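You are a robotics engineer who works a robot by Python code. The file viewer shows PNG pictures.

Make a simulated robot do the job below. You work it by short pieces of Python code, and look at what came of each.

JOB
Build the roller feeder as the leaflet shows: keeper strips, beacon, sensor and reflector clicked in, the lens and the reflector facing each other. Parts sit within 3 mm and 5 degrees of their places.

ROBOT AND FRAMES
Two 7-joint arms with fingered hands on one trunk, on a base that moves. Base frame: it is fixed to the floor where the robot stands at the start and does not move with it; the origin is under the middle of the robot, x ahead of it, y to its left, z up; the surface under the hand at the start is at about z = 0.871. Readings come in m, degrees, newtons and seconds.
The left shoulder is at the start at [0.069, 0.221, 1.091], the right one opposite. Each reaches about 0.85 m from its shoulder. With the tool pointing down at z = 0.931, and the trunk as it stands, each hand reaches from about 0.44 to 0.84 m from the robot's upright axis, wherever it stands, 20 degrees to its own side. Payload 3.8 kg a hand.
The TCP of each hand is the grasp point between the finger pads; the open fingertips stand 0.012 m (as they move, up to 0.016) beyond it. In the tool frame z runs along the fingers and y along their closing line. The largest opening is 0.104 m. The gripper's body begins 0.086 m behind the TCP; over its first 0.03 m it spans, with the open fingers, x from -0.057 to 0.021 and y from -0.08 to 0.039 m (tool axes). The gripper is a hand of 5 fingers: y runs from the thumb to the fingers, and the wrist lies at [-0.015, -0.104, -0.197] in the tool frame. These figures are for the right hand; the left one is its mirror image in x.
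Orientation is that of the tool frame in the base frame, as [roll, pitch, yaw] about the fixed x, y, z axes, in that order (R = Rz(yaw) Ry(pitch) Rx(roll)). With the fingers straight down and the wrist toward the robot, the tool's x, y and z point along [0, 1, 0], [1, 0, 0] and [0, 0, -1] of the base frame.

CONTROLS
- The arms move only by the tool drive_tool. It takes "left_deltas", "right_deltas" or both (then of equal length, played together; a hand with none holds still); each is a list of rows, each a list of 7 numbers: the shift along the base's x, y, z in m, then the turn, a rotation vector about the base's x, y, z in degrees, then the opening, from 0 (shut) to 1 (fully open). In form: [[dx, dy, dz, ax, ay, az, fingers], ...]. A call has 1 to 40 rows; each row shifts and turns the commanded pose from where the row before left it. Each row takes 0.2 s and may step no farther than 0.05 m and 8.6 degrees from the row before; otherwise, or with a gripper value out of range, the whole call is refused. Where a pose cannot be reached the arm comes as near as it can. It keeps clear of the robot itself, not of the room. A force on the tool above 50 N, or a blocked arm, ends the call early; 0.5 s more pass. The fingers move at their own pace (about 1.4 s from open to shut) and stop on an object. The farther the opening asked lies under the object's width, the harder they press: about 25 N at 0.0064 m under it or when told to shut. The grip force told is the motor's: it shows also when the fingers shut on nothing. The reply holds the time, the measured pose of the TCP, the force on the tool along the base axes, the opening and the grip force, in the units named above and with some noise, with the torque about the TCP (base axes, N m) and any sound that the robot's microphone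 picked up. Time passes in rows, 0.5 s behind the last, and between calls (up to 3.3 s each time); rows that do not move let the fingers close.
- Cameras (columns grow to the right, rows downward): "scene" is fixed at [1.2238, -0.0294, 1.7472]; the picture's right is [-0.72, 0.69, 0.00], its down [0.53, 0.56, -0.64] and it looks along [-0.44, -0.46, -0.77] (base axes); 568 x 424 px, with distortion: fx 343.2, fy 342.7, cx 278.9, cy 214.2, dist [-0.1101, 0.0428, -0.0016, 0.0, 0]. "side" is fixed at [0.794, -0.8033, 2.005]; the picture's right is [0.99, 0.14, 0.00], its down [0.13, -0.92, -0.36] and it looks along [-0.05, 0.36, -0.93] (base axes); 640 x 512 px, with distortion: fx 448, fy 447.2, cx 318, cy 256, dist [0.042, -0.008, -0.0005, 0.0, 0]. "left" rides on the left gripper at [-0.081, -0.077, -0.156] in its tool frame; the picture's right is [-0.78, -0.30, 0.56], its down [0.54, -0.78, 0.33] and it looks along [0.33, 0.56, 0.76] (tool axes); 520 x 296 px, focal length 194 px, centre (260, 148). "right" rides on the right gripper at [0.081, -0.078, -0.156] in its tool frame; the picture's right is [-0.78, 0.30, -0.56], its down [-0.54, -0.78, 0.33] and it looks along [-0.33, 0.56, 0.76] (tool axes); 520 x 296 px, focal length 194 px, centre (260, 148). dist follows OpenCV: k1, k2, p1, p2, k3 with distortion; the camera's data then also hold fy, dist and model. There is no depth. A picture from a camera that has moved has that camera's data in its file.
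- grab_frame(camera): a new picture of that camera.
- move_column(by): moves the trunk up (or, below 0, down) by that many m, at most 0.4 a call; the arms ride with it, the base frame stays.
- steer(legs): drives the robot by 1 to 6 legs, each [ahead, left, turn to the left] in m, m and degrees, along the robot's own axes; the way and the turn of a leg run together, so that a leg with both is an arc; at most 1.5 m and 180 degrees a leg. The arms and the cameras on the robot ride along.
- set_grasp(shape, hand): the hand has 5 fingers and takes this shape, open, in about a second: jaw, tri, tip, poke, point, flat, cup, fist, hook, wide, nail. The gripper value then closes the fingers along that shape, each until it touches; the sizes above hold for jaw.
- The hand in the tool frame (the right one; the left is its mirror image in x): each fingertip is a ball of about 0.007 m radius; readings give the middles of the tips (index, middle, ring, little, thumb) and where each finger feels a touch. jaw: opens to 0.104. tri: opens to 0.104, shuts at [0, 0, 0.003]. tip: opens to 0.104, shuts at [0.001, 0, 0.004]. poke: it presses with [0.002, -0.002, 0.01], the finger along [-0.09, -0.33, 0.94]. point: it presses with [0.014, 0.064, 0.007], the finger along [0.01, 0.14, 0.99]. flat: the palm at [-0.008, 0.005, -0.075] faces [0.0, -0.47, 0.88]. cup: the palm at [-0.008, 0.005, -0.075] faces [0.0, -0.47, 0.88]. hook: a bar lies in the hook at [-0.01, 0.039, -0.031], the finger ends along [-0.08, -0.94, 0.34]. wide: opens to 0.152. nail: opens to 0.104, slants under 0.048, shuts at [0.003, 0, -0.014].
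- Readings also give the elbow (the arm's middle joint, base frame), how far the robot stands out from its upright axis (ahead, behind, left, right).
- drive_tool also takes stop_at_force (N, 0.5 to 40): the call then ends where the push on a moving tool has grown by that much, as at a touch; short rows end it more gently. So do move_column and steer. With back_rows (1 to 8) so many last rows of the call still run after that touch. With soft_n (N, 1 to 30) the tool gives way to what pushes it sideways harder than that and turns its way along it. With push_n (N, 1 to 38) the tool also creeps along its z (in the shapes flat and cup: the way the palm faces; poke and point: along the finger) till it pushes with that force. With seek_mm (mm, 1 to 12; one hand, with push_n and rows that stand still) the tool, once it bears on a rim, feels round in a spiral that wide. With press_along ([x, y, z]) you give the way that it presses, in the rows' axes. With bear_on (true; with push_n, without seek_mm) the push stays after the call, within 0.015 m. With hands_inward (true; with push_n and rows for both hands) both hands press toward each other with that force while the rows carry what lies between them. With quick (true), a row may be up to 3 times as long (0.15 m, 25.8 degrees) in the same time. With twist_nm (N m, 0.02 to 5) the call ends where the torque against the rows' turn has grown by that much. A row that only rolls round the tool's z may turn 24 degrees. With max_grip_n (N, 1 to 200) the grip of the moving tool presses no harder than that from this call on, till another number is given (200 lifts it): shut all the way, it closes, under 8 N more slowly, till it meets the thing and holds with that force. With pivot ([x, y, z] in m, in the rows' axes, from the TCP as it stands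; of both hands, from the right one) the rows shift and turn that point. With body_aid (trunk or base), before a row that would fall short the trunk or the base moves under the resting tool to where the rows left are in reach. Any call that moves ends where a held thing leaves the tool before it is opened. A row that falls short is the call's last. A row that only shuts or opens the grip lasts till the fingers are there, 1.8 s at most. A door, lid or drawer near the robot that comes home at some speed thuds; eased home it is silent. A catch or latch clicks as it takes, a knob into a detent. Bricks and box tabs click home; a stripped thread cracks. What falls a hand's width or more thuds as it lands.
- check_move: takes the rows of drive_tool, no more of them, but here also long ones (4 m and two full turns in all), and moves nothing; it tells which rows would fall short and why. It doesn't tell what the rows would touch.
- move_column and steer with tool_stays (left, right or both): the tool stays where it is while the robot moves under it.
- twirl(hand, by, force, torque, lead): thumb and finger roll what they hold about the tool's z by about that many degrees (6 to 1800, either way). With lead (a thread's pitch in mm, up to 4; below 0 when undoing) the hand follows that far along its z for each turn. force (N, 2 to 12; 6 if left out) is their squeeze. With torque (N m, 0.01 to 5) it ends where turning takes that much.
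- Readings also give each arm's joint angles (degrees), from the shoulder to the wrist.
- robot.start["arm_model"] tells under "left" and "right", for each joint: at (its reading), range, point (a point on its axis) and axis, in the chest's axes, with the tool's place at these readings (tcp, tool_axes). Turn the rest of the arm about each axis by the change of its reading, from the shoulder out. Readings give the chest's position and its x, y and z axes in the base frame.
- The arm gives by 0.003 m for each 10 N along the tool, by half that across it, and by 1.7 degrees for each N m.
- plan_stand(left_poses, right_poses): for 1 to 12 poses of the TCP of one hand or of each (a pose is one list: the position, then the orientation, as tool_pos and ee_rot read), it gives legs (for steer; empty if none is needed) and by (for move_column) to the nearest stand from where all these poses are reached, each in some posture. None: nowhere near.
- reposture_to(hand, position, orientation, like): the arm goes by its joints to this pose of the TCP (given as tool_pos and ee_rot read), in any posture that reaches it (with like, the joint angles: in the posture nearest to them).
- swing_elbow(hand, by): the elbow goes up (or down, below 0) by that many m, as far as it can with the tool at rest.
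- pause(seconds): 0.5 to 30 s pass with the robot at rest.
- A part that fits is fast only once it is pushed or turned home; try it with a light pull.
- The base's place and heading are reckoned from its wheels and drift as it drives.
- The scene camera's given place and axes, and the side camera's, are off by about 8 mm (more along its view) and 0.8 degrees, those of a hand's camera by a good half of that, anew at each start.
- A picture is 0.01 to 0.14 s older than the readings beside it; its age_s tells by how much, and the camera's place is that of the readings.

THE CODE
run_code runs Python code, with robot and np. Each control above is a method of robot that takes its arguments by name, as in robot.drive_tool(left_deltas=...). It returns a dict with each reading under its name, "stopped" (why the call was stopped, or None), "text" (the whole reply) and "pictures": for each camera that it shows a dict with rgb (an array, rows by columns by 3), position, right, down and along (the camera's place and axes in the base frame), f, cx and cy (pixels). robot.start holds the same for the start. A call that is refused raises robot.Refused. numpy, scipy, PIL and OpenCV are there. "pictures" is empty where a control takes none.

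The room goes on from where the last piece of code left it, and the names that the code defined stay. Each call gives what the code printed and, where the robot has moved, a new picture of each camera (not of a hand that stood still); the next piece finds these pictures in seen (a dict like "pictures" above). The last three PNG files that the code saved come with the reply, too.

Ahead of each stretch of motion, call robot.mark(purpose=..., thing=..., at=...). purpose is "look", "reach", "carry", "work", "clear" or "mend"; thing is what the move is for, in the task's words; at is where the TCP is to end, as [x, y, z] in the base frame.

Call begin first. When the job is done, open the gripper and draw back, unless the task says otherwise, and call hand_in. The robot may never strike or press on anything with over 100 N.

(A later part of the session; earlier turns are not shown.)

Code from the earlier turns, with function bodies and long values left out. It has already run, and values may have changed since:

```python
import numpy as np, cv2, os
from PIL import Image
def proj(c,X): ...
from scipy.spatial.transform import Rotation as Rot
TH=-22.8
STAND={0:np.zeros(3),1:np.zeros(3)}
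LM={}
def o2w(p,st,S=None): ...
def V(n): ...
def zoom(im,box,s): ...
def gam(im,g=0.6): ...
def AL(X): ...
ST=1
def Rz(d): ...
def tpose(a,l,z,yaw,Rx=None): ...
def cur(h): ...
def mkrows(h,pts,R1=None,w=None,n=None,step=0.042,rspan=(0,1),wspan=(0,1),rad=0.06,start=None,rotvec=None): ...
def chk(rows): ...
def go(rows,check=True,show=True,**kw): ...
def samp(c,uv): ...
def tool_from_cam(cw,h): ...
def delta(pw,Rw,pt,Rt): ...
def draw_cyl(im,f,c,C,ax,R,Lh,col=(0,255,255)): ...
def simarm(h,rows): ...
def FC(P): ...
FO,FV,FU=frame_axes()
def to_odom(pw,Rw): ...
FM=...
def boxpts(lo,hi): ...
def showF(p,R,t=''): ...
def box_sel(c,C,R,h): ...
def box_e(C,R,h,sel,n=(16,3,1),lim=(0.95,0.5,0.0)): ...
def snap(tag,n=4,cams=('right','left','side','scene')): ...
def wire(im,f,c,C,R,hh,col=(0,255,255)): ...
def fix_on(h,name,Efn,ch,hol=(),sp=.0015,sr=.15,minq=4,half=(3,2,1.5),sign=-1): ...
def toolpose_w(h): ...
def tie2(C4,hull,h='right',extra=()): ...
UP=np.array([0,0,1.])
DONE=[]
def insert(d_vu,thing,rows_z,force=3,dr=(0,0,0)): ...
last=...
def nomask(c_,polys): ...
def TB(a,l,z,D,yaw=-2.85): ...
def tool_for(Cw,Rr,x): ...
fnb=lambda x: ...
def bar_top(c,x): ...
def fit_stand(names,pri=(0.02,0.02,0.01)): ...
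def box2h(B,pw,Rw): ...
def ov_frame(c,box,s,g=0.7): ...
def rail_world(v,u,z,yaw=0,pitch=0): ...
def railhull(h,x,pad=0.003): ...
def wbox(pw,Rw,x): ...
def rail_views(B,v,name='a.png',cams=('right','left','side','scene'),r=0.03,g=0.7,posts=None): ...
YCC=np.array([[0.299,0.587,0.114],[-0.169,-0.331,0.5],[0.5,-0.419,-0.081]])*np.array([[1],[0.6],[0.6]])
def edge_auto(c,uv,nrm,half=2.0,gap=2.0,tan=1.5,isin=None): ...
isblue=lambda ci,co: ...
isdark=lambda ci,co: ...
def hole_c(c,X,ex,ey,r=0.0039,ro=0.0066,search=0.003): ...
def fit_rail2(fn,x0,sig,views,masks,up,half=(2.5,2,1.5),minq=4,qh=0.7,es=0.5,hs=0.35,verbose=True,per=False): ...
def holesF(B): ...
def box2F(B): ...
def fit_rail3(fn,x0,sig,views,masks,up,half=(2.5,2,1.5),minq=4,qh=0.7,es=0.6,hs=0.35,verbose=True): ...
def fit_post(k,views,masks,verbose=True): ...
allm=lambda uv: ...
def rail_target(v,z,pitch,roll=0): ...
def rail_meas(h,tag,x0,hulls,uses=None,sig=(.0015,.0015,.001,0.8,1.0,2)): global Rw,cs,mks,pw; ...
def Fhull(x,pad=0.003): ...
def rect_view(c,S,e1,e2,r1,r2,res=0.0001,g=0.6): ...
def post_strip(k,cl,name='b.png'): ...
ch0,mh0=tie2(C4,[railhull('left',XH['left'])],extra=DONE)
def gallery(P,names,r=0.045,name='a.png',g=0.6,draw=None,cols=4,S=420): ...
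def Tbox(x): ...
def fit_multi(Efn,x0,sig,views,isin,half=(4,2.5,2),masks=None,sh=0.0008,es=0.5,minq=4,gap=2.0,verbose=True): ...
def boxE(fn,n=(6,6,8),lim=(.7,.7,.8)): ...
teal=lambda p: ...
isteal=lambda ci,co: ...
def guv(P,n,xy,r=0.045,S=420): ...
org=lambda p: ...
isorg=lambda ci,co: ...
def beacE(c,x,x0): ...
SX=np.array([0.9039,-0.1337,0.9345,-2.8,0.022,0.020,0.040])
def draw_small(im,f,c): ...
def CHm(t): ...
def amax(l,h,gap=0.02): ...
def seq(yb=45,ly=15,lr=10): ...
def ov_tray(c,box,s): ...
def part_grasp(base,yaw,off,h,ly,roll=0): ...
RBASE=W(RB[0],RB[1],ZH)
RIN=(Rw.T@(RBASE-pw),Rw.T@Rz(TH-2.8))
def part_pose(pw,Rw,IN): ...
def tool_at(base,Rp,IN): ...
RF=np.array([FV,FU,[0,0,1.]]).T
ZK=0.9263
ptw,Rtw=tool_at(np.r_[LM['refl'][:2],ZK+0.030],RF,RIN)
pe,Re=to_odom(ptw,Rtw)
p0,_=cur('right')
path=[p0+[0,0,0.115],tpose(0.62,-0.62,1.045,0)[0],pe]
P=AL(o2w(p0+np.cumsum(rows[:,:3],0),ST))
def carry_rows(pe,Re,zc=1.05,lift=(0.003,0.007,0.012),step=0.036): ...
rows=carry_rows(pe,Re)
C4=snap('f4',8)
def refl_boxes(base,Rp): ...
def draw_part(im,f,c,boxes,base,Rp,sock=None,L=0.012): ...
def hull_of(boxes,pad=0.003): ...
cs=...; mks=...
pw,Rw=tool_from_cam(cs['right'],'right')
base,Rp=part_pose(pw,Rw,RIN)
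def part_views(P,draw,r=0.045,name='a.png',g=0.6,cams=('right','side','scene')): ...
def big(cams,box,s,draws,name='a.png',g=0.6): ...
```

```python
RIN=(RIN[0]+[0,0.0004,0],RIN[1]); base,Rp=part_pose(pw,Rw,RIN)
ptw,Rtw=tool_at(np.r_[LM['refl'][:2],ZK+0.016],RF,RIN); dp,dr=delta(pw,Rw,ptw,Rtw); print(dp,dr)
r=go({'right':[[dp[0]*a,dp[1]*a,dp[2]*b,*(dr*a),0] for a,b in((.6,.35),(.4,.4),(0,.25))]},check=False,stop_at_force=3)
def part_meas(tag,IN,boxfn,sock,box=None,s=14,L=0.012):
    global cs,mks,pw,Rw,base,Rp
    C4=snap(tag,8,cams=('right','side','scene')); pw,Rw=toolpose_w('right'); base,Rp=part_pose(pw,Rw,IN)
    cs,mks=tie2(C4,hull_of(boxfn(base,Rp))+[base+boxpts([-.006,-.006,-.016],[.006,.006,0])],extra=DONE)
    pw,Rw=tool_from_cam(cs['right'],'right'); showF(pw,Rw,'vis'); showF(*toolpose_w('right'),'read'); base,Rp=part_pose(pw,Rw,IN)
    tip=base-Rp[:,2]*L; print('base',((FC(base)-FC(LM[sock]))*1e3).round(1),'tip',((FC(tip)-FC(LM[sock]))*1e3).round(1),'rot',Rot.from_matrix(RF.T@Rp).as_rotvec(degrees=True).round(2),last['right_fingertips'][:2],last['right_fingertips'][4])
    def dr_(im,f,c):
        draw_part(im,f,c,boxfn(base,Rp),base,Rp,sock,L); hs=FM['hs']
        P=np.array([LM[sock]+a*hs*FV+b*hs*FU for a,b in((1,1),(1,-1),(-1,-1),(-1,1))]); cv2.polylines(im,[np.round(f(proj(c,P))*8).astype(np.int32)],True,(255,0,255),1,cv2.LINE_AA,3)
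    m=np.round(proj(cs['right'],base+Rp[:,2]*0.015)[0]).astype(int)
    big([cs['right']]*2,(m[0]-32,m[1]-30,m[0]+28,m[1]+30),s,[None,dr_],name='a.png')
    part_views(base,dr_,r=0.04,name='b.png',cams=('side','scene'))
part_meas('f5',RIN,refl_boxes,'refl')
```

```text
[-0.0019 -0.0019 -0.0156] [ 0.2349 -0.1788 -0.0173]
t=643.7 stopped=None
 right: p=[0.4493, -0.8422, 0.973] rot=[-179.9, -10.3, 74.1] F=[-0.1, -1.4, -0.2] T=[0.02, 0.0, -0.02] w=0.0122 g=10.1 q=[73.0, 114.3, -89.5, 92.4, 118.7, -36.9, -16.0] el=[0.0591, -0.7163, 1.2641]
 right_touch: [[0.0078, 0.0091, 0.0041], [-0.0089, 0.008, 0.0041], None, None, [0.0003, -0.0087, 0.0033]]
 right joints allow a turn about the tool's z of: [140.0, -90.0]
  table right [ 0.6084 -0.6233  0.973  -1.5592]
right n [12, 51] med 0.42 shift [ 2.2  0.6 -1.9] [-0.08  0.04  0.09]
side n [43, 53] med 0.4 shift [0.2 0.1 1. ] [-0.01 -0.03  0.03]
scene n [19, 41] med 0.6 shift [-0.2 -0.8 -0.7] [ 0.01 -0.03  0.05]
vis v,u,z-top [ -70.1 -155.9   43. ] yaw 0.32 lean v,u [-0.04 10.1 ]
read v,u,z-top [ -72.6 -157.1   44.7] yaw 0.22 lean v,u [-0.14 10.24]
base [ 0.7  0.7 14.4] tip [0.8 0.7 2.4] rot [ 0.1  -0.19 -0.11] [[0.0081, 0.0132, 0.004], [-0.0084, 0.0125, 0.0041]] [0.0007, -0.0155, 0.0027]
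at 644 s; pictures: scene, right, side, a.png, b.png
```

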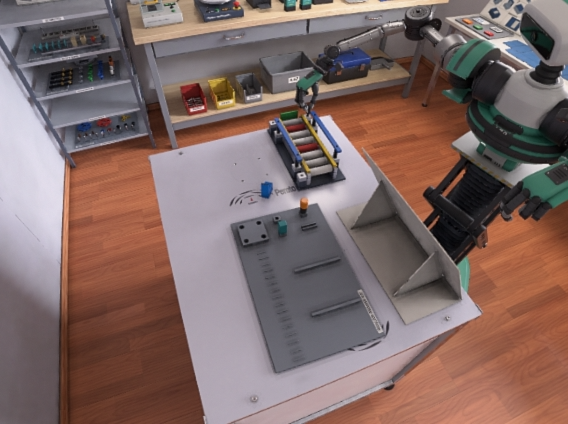

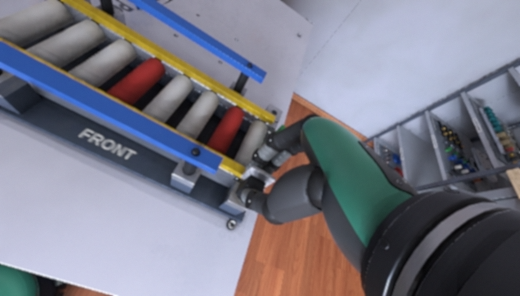

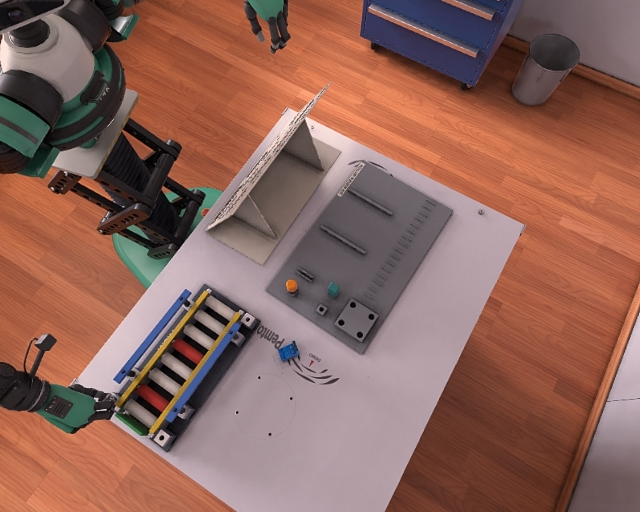

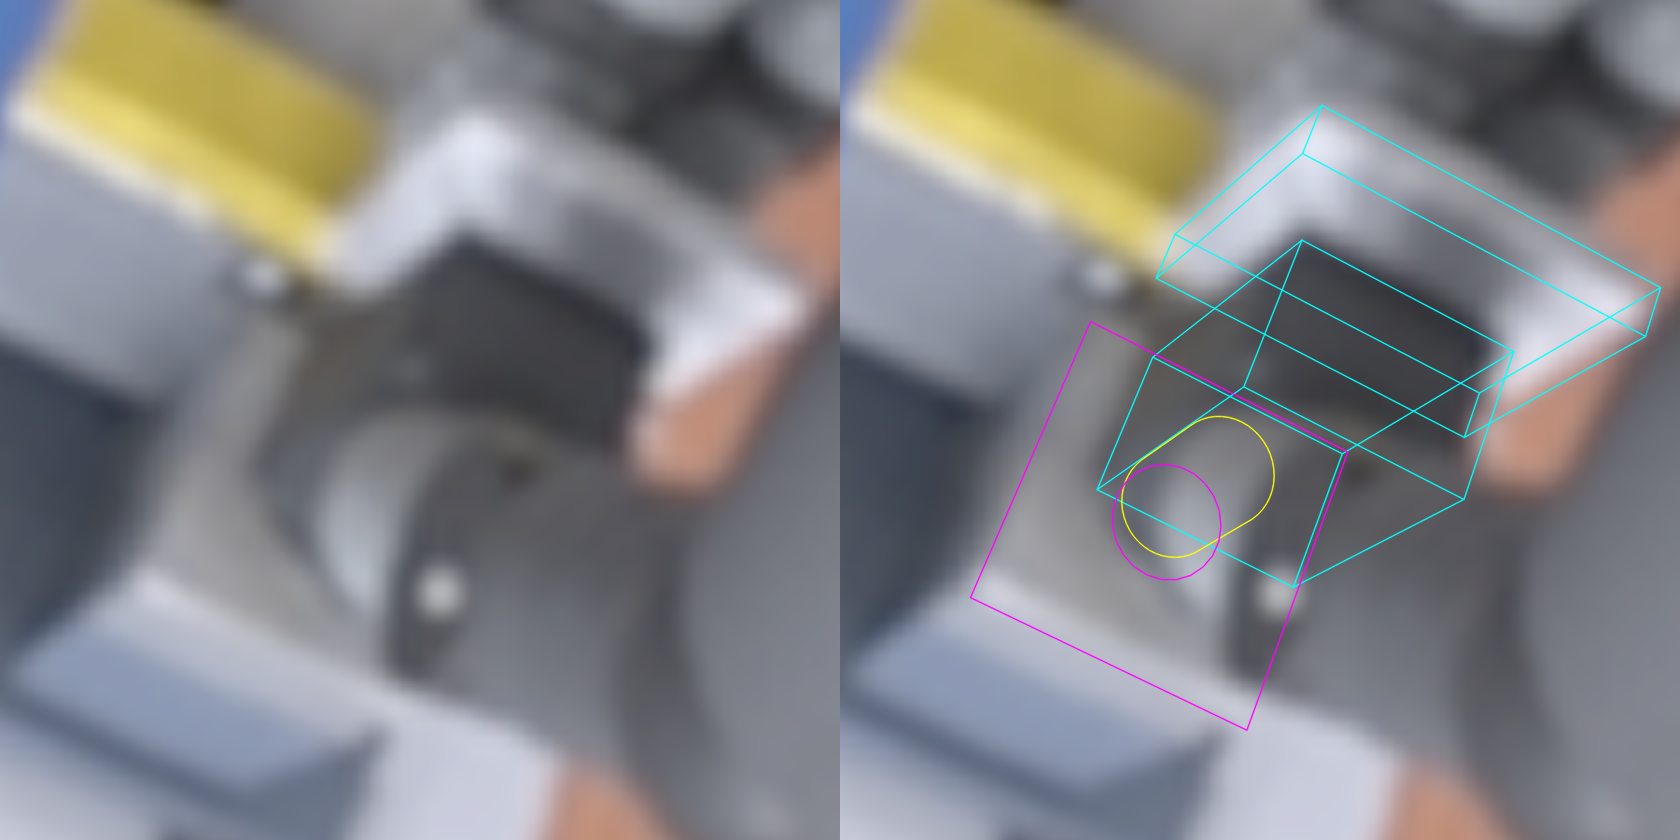

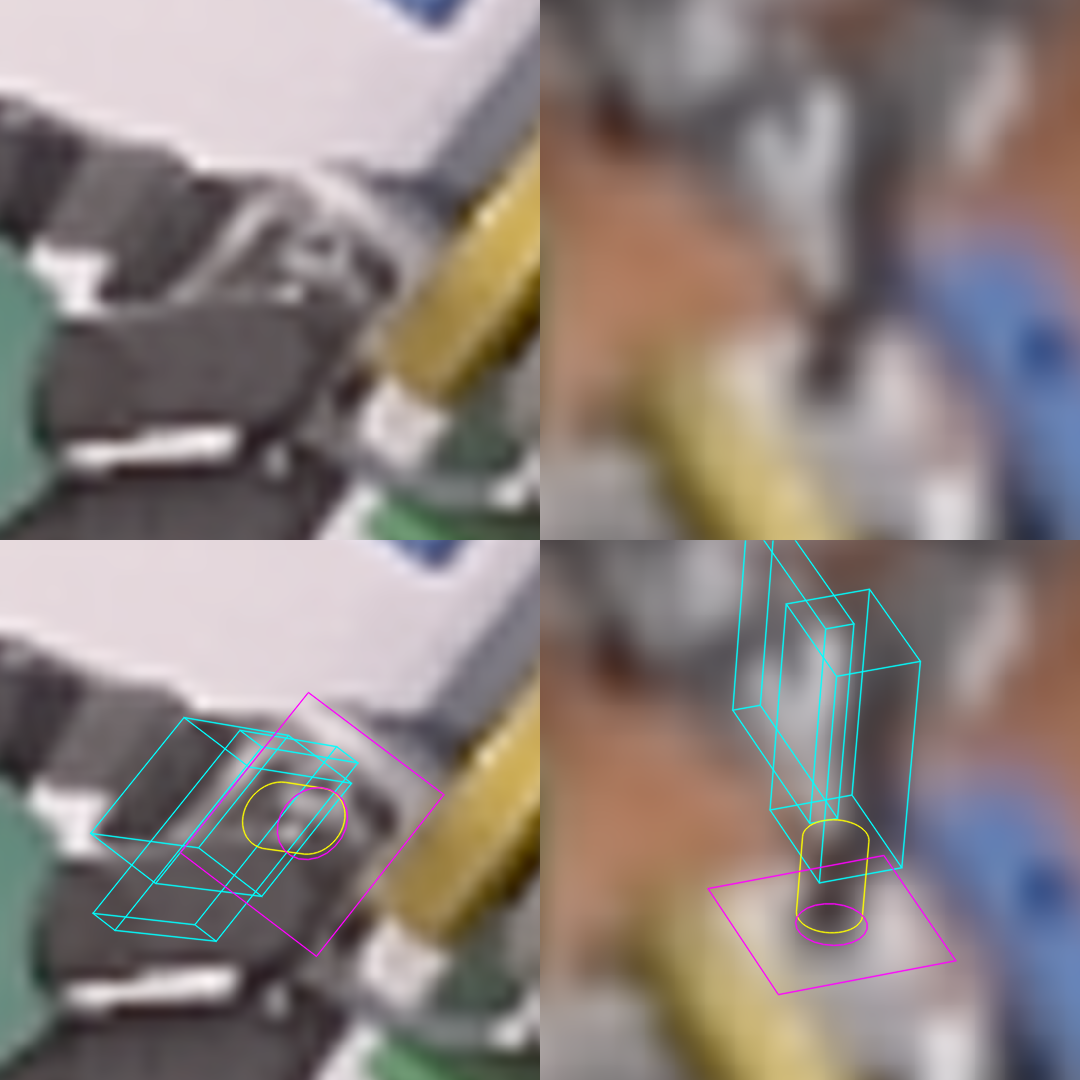

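```python
Q=Rz(-np.degrees(STAND[ST][2])); vO,uO=Q@FV,Q@FU
z0=cur('right')[0][2]; ZR0=z0
dz=insert((-0.0002,-0.0008),'reflector',[0.0015,0.0015,0.002,0.002,0.002,0.002,0.002,0.002],force=3)
print([k for k in last if 'heard' in k or 'sound' in k])
part_meas('f6',RIN,refl_boxes,'refl')
```

```text
t=645.2 stopped=stopped in row 5 (right hand): the force on the tool changed by as much as was asked; the commanded pose now lies on the row's line, as far along as the tool got
 right: p=[0.4506, -0.8442, 0.9704] rot=[-179.9, -10.3, 74.1] F=[0.7, 0.2, 1.4] T=[0.01, 0.04, 0.0] w=0.0122 g=10.3 q=[73.1, 114.1, -89.9, 92.1, 118.9, -36.7, -16.4] el=[0.0594, -0.7152, 1.2669]
 right_touch: [[0.0088, 0.0087, 0.0043], [-0.0077, 0.0081, 0.0038], None, None, [0.0011, -0.0099, 0.0032]]
 right joints allow a turn about the tool's z of: [140.0, -90.0]
 stopped in row 5 (right hand): the force on the tool changed by as much as was asked; the commanded pose now lies on the row's line, as far along as the tool got
  table right [ 0.6101 -0.625   0.9704 -1.5592]
down 0.0026 [0.0092, 0.0141, 0.0035] [0.0015, -0.0131, 0.0023]
[]
right n [13, 52] med 0.39 shift [ 0.8  0.3 -0.2] [-0.06  0.02  0.22]
side n [43, 55] med 0.41 shift [0.2 0.1 1. ] [-0.01 -0.03  0.02]
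scene n [19, 41] med 0.6 shift [-0.2 -0.8 -0.7] [ 0.01 -0.03  0.05]
vis v,u,z-top [ -70.5 -157.    42.1] yaw 0.36 lean v,u [-0.2  10.17]
read v,u,z-top [ -70.8 -158.7   42.1] yaw 0.22 lean v,u [-0.14 10.24]
base [ 0.2 -0.3 13.4] tip [ 0.2 -0.3  1.4] rot [ 0.18 -0.04 -0.06] [[0.0092, 0.0141, 0.0035], [-0.0091, 0.0132, 0.0037]] [0.0015, -0.0131, 0.0023]
at 645 s; pictures: scene, side, a.png, b.png
```

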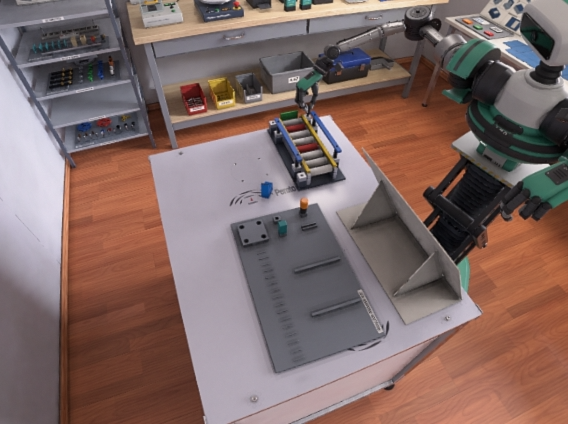

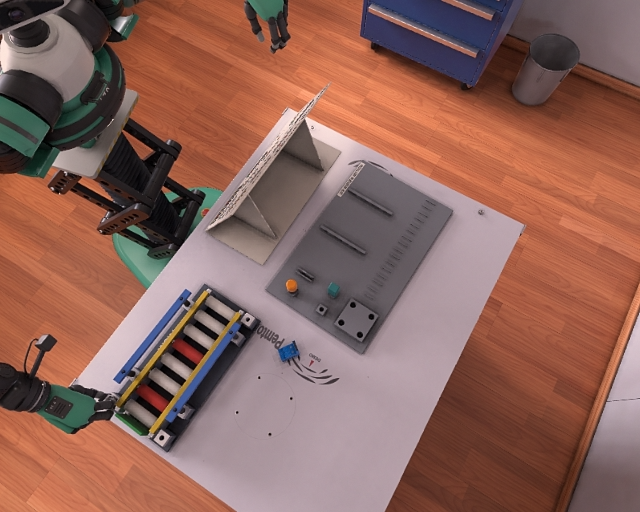

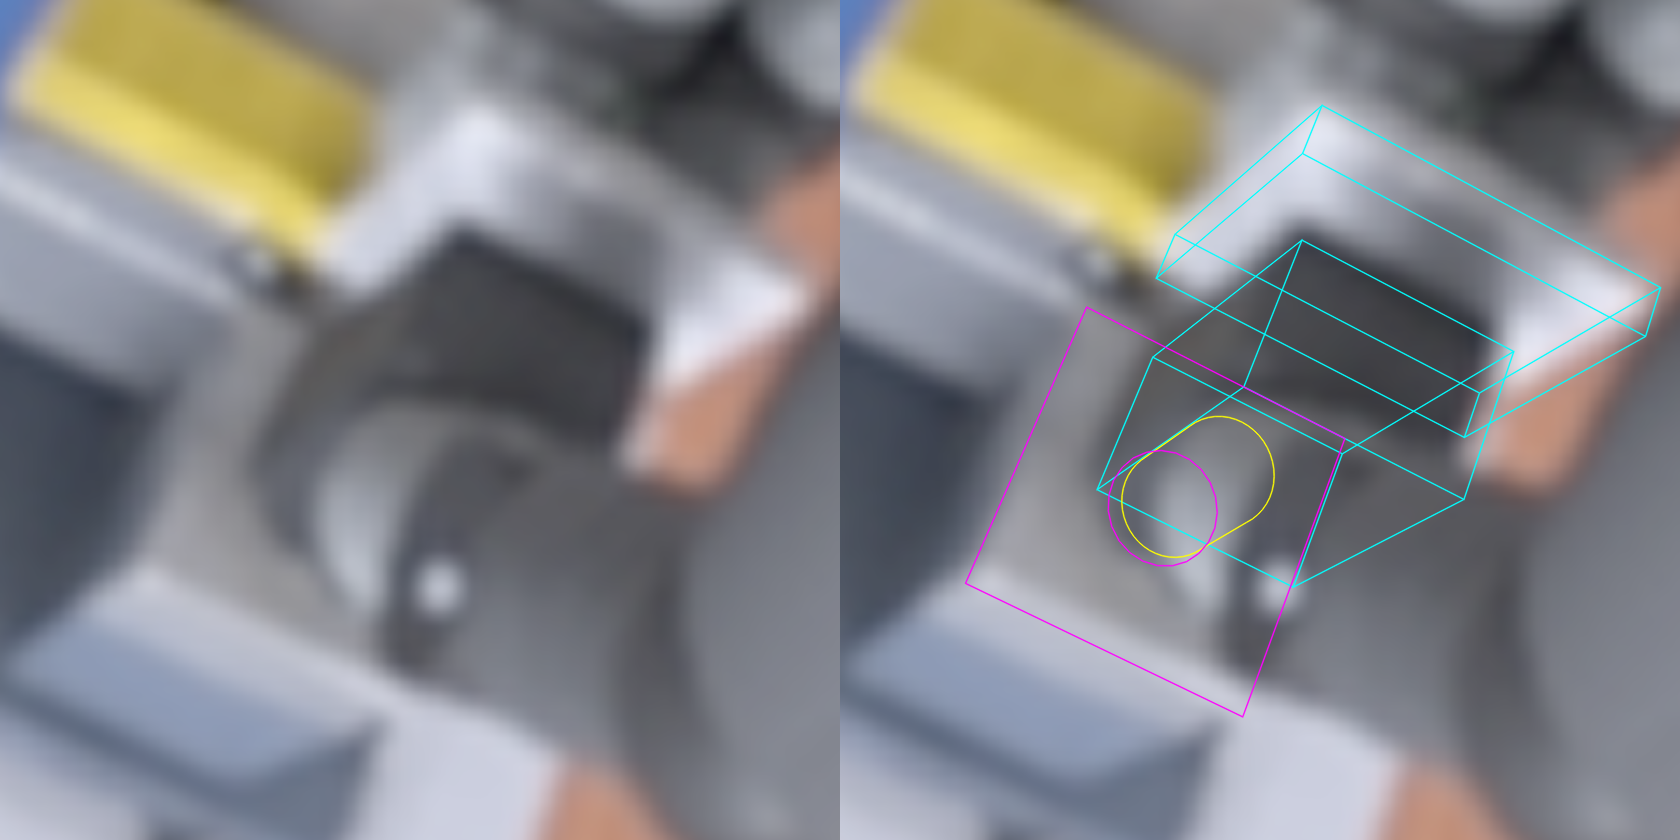

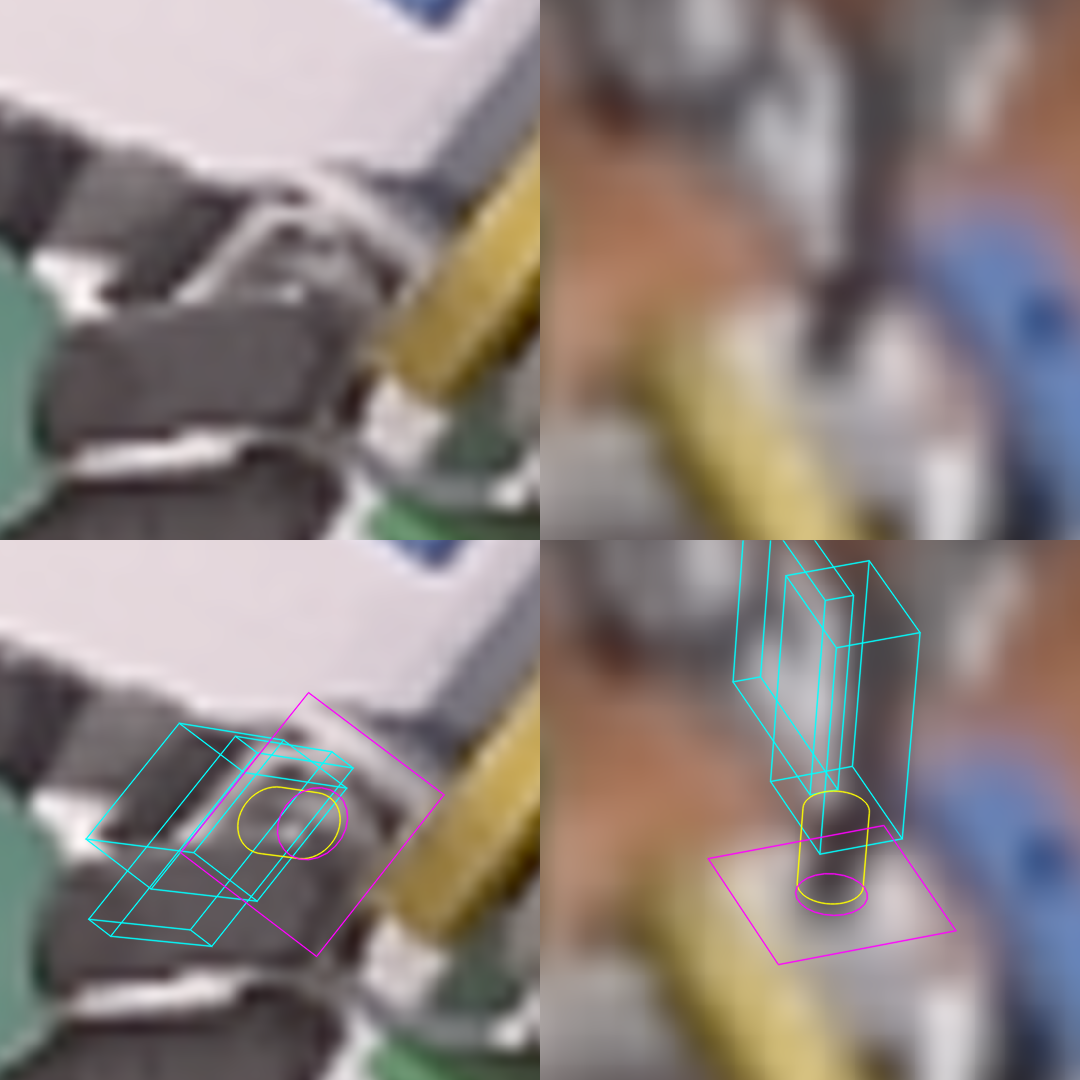

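```python
def plan_view(c,Pc,r=0.02,res=0.00008,g=0.55,marks=()):
    im=np.ascontiguousarray(rect_view(c,Pc,-FU,FV,(-r,r),(-r,r),res,g)); n=im.shape[0]; f=lambda v,u:(int(round(n/2-u/res)),int(round(n/2-v/res)))
    for m in marks:
        if len(m)==1: cv2.circle(im,f(0,0),int(m[0]/res),(255,0,255),1)
        else: cv2.rectangle(im,f(m[0],m[1]),f(-m[0],-m[1]),(0,255,255),1)
    return im
tied={}
for t in('f4','f5','f6'):
    tied[t]=tie2({'right':V('R'+t)},[base+boxpts([-.02,-.02,-.02],[.02,.02,.07])],extra=DONE)[0]['right']
cL4=tie2({'left':V('Lh4')},[],extra=DONE)[0]['left']
S=LM['refl']; hs=FM['hs']; print(hs)
top=[plan_view(c,S,marks=[(0.0049,),(hs,hs)]) for c in(cL4,tied['f4'],tied['f6'])]
bot=[plan_view(tied[t],S+[0,0,z],marks=[(0.006,0.009)]) for t,z in(('f4',0.031),('f5',0.016),('f6',0.0134))]
Image.fromarray(np.vstack([np.hstack(top),np.hstack(bot)])).save('a.png')
sc_now=dict(V('scene'),rgb=cs['scene']['rgb'],f32=cs['scene']['f32']); sc_old=dict(V('scene'),rgb=ch0['scene']['rgb'],f32=ch0['scene']['f32'])
d=S-sc_now['position']; d[2]=0; d/=np.linalg.norm(d); e1=np.cross(d,UP); print(e1@FV,e1@FU)
ims=[]
for c in(sc_old,sc_now):
    im=np.ascontiguousarray(rect_view(c,S,e1,UP,(-0.025,0.025),(-0.015,0.05),g=0.8)); cv2.line(im,(250,0),(250,650),(255,0,0),1); cv2.line(im,(0,500),(500,500),(255,0,0),1); ims.append(im)
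Image.fromarray(np.hstack(ims)).save('b.png')
```

```text
right n [15, 55] med 0.36 shift [1.3 0.1 1.9] [0.01 0.08 0.06]
right n [11, 49] med 0.42 shift [ 2.   0.7 -1.7] [-0.08  0.04  0.08]
right n [12, 50] med 0.38 shift [ 0.9  0.4 -0.4] [-0.06  0.02  0.22]
left n [14, 36] med 0.3 shift [ 0.3 -0.2 -1.1] [ 0.11  0.   -0.35]
0.013
-0.9088611030637171 0.4170989035442351
at 645 s; pictures: a.png, b.png
```

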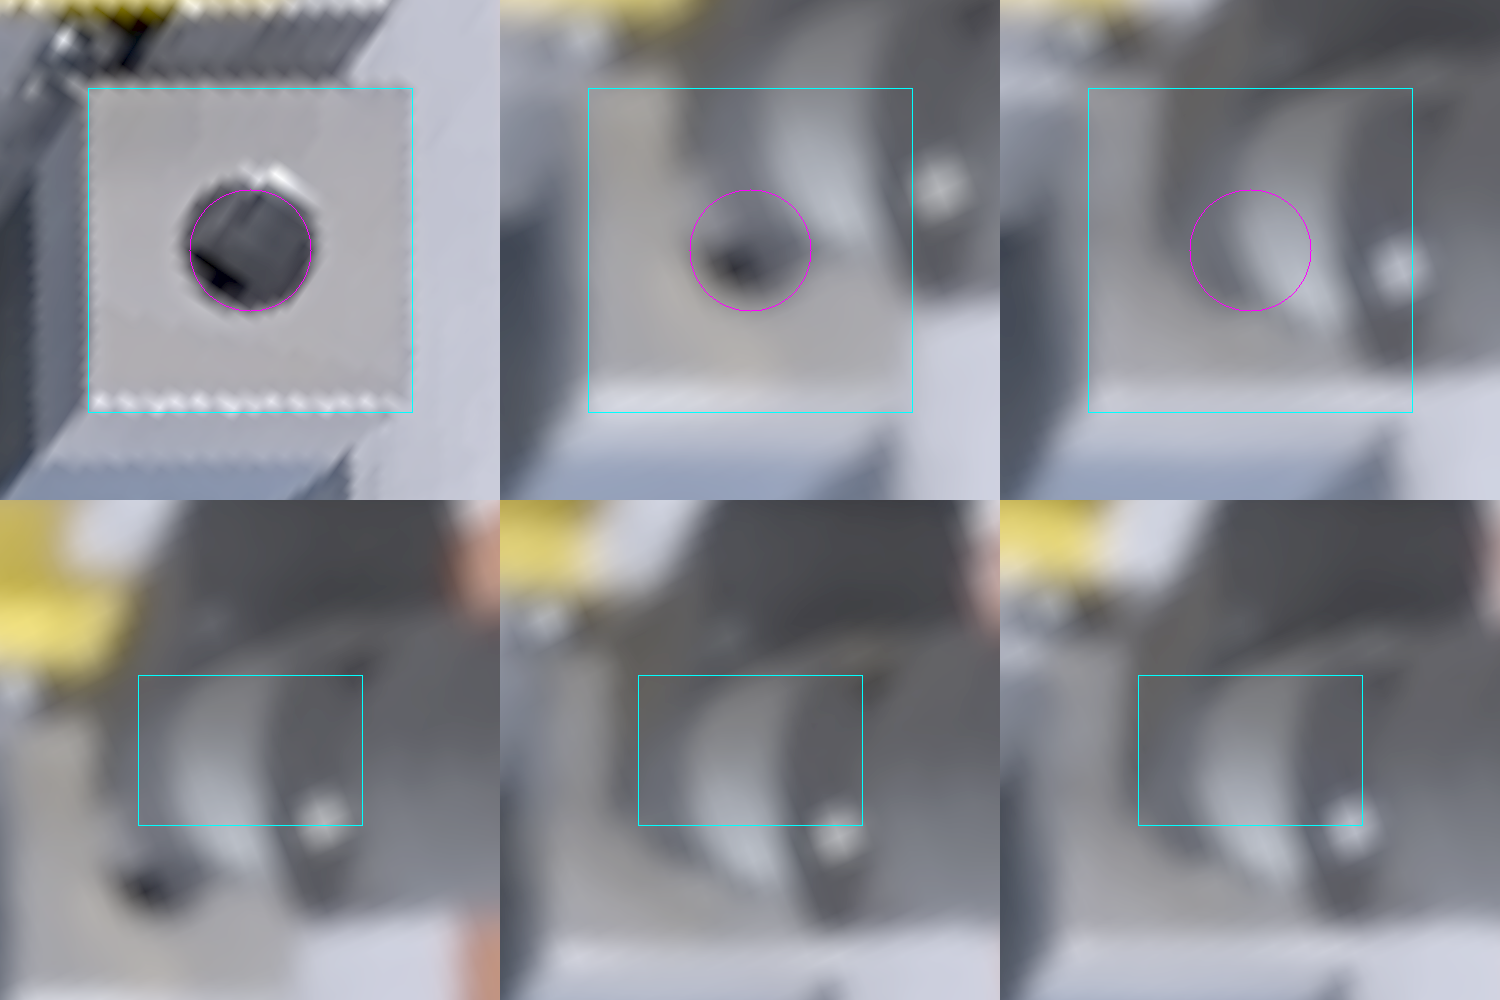

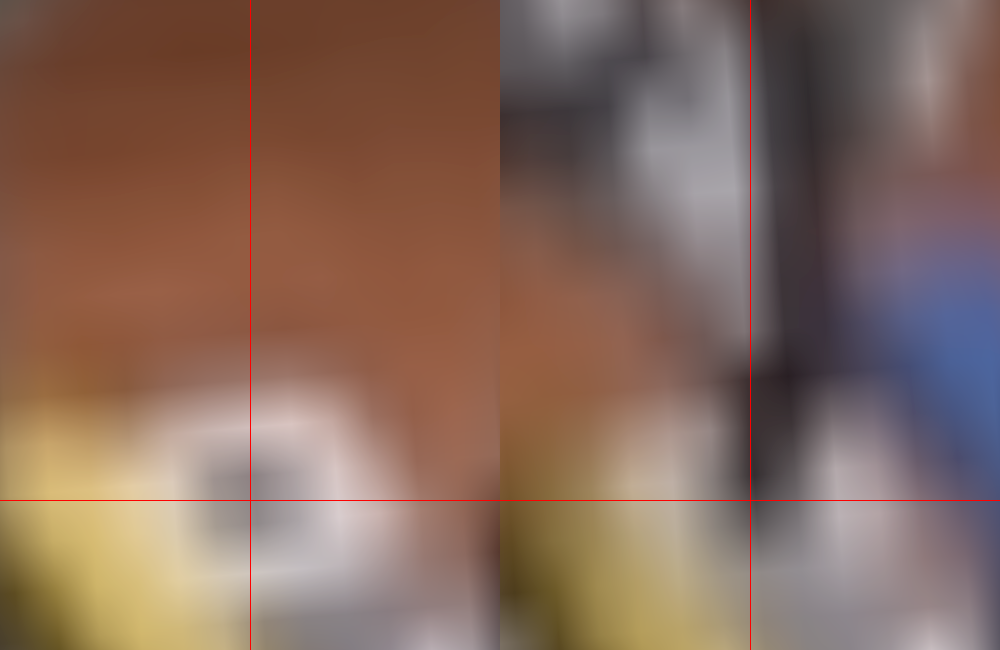

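```python
s=vO*0.0004-uO*0.0014; z0=cur('right')[0][2]
rows=[[0,0,0.0008,0,0,0,0]]+[[s[0]/2,s[1]/2,0,0,0,0,0]]*2+[[0,0,-z,0,0,0,0] for z in(0.001,0.0015,0.002,0.002,0.002,0.002,0.002)]
robot.mark(purpose="work",thing="reflector (peg into its socket)",at=(cur('right')[0]+s-[0,0,0.013]).tolist())
r=go({'right':rows},check=False,stop_at_force=3.5); print(z0-cur('right')[0][2])
part_meas('f7',RIN,refl_boxes,'refl',L=0.0134)
```

```text
t=647.0 stopped=stopped in row 7 (right hand): the force on the tool changed by as much as was asked; the commanded pose now lies on the row's line, as far along as the tool got
 right: p=[0.45, -0.8433, 0.9698] rot=[-179.9, -10.3, 74.1] F=[0.4, 0.3, 1.5] T=[0.0, -0.03, 0.0] w=0.0122 g=10.0 q=[73.1, 114.1, -89.9, 91.9, 119.1, -36.8, -16.6] el=[0.0608, -0.7121, 1.2635]
 right_touch: [[0.0085, 0.0087, 0.003], [-0.0082, 0.0085, 0.004], None, None, [0.0003, -0.0094, 0.0024]]
 right joints allow a turn about the tool's z of: [140.0, -90.0]
 stopped in row 7 (right hand): the force on the tool changed by as much as was asked; the commanded pose now lies on the row's line, as far along as the tool got
  table right [ 0.6093 -0.6242  0.9698 -1.5592]
0.0006000000000000449
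right n [15, 52] med 0.39 shift [ 2.1  0.3 -0.6] [-0.02  0.01  0.27]
side n [43, 55] med 0.4 shift [0.2 0.1 1. ] [-0.01 -0.03  0.02]
scene n [19, 41] med 0.61 shift [-0.2 -0.8 -0.7] [ 0.01 -0.03  0.05]
vis v,u,z-top [ -69.8 -157.9   41.5] yaw 0.48 lean v,u [-0.16 10.24]
read v,u,z-top [ -71.6 -158.    41.5] yaw 0.22 lean v,u [-0.14 10.24]
base [ 1.  -1.2 12.9] tip [ 1.  -1.1 -0.5] rot [ 0.25 -0.09  0.05] [[0.0092, 0.0141, 0.0035], [-0.0091, 0.0132, 0.0037]] [0.0015, -0.0131, 0.0023]
at 647 s; pictures: scene, side, a.png, b.png
```

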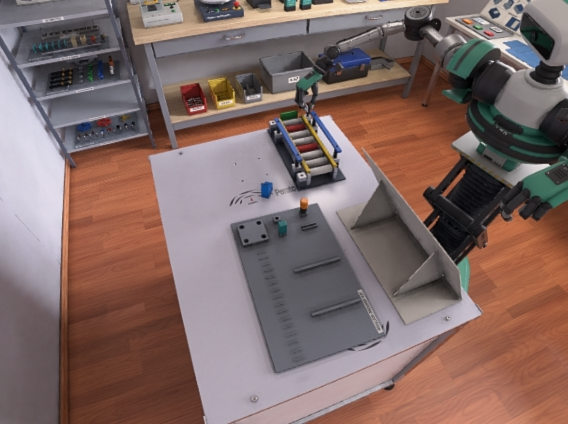

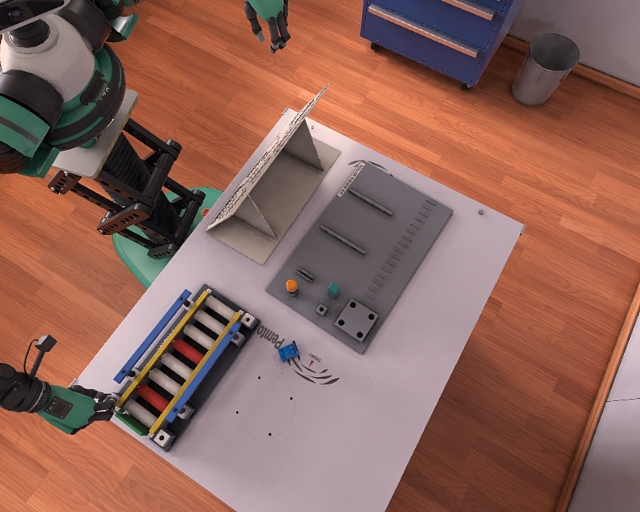

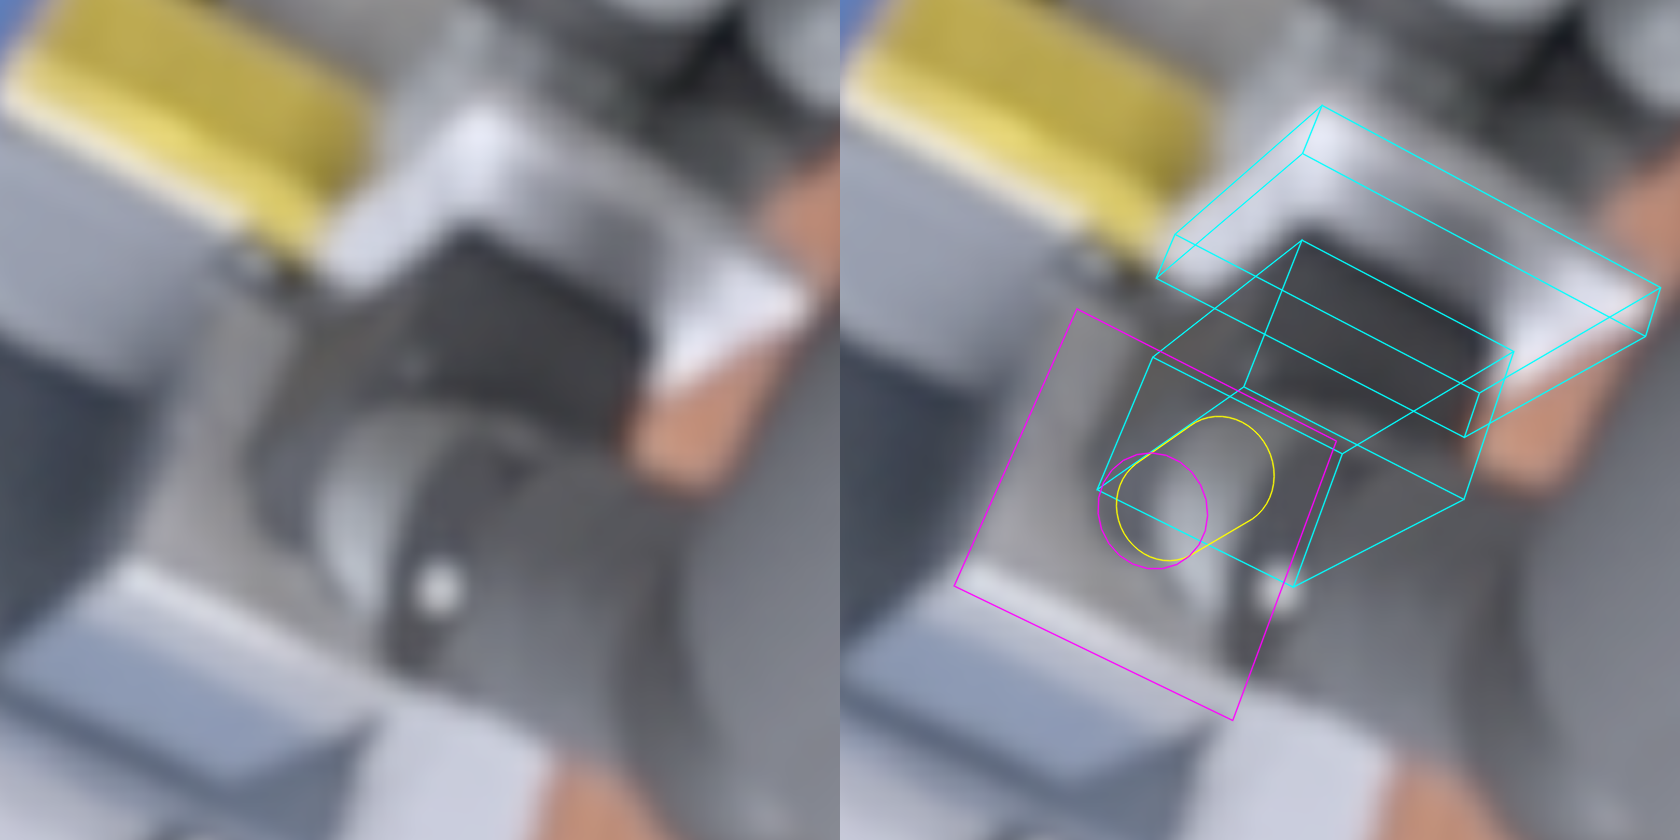

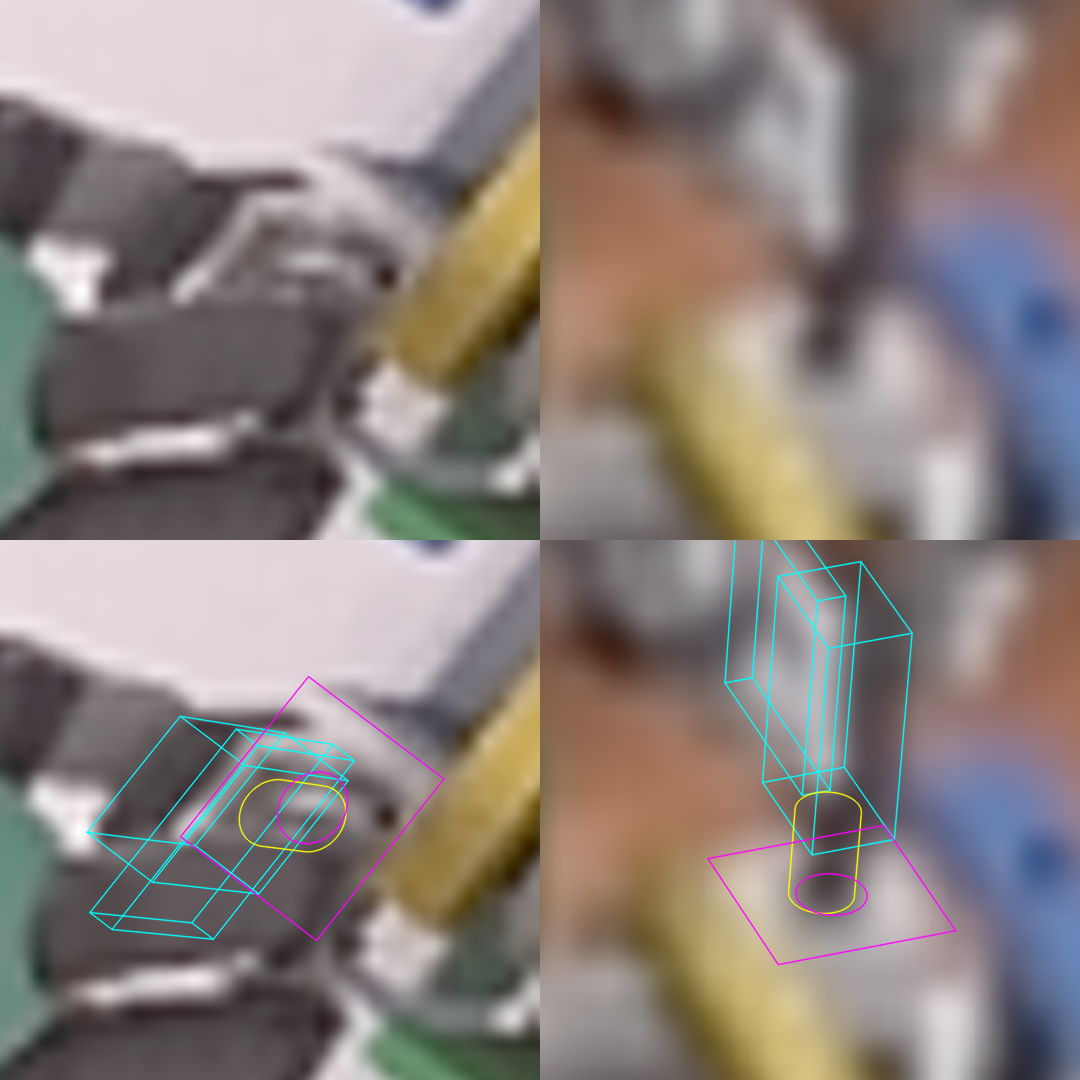

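```python
def prof(c,S,e1,z,r=0.012,dz=0.001):
    t=np.arange(-r,r+1e-9,0.0002); I=np.mean([samp(c,proj(c,S+np.outer(t,e1)+[0,0,z+k*dz]))@YCC[0] for k in(-1,0,1)],0); return t*1e3,I
def dark_c(t,I,w=7.5):
    j=I[np.abs(t)<5].argmin()+np.where(np.abs(t)<5)[0][0]; lo=I[j]; out=[]
    for sl in(slice(j,None),slice(j,None,-1)):
        tt,II=t[sl],I[sl]; hi=II.max(); k=np.argmax(II>(lo+hi)/2); out.append(np.interp((lo+hi)/2,II[k-1:k+1],tt[k-1:k+1]))
    return round((out[0]+out[1])/2,2),round(out[0]-out[1],1),round(lo),
sc7=dict(V('scene'),rgb=cs['scene']['rgb'],f32=cs['scene']['f32'])
print('socket',[dark_c(*prof(sc_old,S,e1,z)) for z in(-0.001,0,0.001)])
for nm,c in(('f6',sc_now),('f7',sc7)): print(nm,[(z,)+dark_c(*prof(c,S,e1,z/1e3)) for z in(-2,0,2,4,6,8)])
tied['f7']=cs['right']
top=[plan_view(tied[t],S,r=0.016,res=0.00006,g=0.9,marks=[(0.0049,),(hs,hs)]) for t in('f4','f6','f7')]
top=[np.clip((im.astype(float)-50)*2.2,0,255).astype(np.uint8) for im in top]
Image.fromarray(np.hstack(top)).save('a.png')
```

```text
socket [(np.float64(0.25), np.float64(10.3), 119), (np.float64(0.13), np.float64(10.3), 117), (np.float64(0.02), np.float64(10.1), 116)]
f6 [(-2, np.float64(1.04), np.float64(9.5), 67), (0, np.float64(1.12), np.float64(9.1), 51), (2, np.float64(1.19), np.float64(8.8), 37), (4, np.float64(1.43), np.float64(8.6), 34), (6, np.float64(1.69), np.float64(8.4), 35), (8, np.float64(1.84), np.float64(8.6), 36)]
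f7 [(-2, np.float64(0.73), np.float64(9.9), 66), (0, np.float64(0.73), np.float64(9.7), 48), (2, np.float64(0.78), np.float64(9.3), 33), (4, np.float64(1.1), np.float64(8.8), 31), (6, np.float64(1.41), np.float64(8.3), 35), (8, np.float64(1.48), np.float64(8.3), 35)]
at 647 s; pictures: a.png
```

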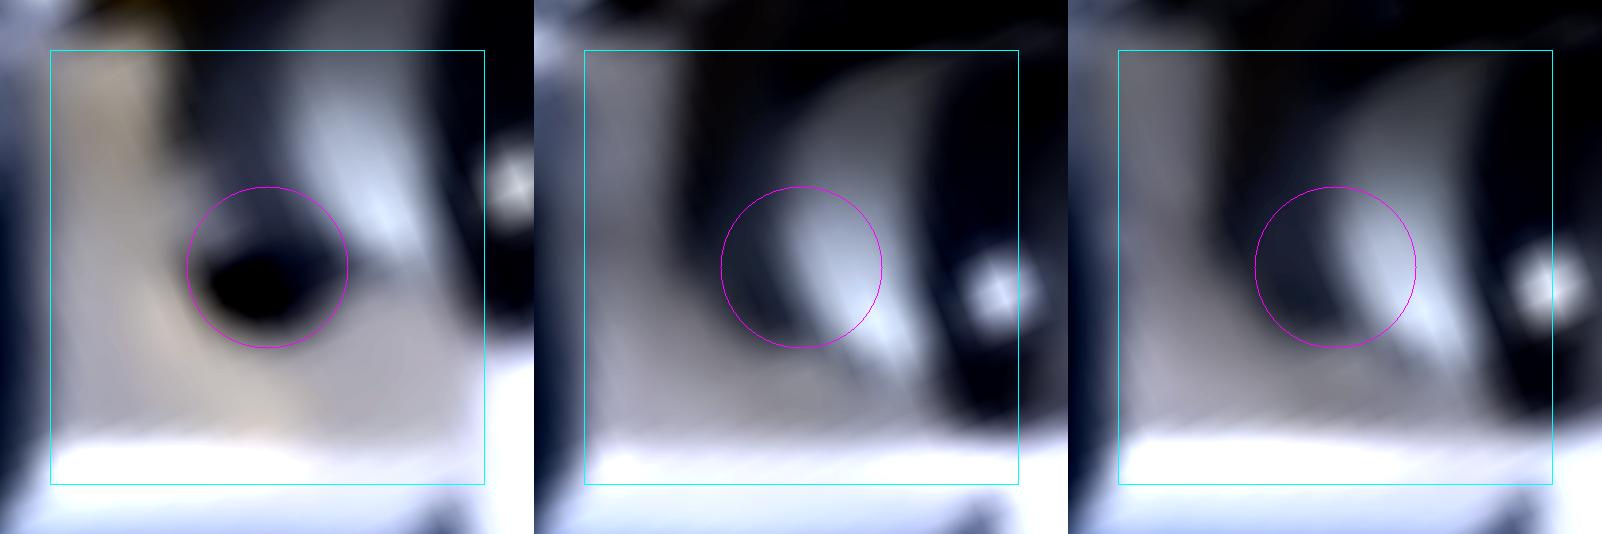

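```python
z0=cur('right')[0][2]
r=go({'right':[[0,0,0.0016,0,0,0,0]]*2},check=False); print(cur('right')[0][2]-z0)
def peg_check(tag,IN,boxfn,sock,old,zs=(0,2,4,6,8),L=0.0134,prev=()):
    global scn
    part_meas(tag,IN,boxfn,sock,L=L); S=LM[sock]
    scn=dict(V('scene'),rgb=cs['scene']['rgb'],f32=cs['scene']['f32']); d=S-scn['position']; d[2]=0; d/=np.linalg.norm(d); e1=np.cross(d,UP)
    try: print('e1',np.round([e1@FV,e1@FU],2),'socket',dark_c(*prof(old,S,e1,0))[0],[(z,)+tuple(map(float,dark_c(*prof(scn,S,e1,z/1e3)))) for z in zs])
    except Exception as e: print(e)
    tied[tag]=cs['right']; top=[plan_view(tied[t],S,r=0.018,res=0.00007,g=0.9,marks=[(0.0049,),(hs,hs)]) for t in list(prev)+[tag]]
    Image.fromarray(np.hstack([np.clip((im.astype(float)-50)*2.2,0,255).astype(np.uint8) for im in top])).save('c.png')
peg_check('f8',RIN,refl_boxes,'refl',sc_old,prev=('f6','f7'))
```

```text
t=647.7 stopped=None
 right: p=[0.4489, -0.844, 0.9729] rot=[-179.9, -10.3, 74.1] F=[0.7, -0.8, 0.5] T=[-0.01, 0.0, 0.01] w=0.0122 g=9.7 q=[73.1, 114.3, -89.4, 92.1, 118.9, -37.2, -16.3] el=[0.0599, -0.7166, 1.2645]
 right_touch: [[0.009, 0.0089, 0.0034], [-0.0089, 0.0089, 0.0038], None, None, [-0.0001, -0.0085, 0.0032]]
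 right joints allow a turn about the tool's z of: [140.0, -90.0]
  table right [ 0.6084 -0.6252  0.9729 -1.5592]
0.0030999999999999917
right n [14, 53] med 0.42 shift [1.7 0.8 0.1] [-0.03  0.01  0.19]
side n [43, 55] med 0.4 shift [0.2 0.1 1. ] [-0.01 -0.03  0.02]
scene n [19, 41] med 0.61 shift [-0.2 -0.8 -0.7] [ 0.01 -0.03  0.05]
vis v,u,z-top [ -70.2 -157.8   44.7] yaw 0.39 lean v,u [-0.17 10.12]
read v,u,z-top [ -72.5 -159.    44.6] yaw 0.22 lean v,u [-0.14 10.24]
base [ 0.5 -1.1 16.1] tip [ 0.6 -1.1  2.7] rot [ 0.13 -0.07 -0.03] [[0.0092, 0.0141, 0.0035], [-0.0091, 0.0132, 0.0037]] [0.0004, -0.014, 0.0029]
e1 [-0.91  0.42] socket 0.13 [(0, 0.9, 9.4, 59.0), (2, 0.98, 9.0, 42.0), (4, 1.24, 8.5, 38.0), (6, 1.44, 7.9, 39.0), (8, 1.5, 7.8, 38.0)]
at 648 s; pictures: scene, side, a.png, b.png, c.png
```

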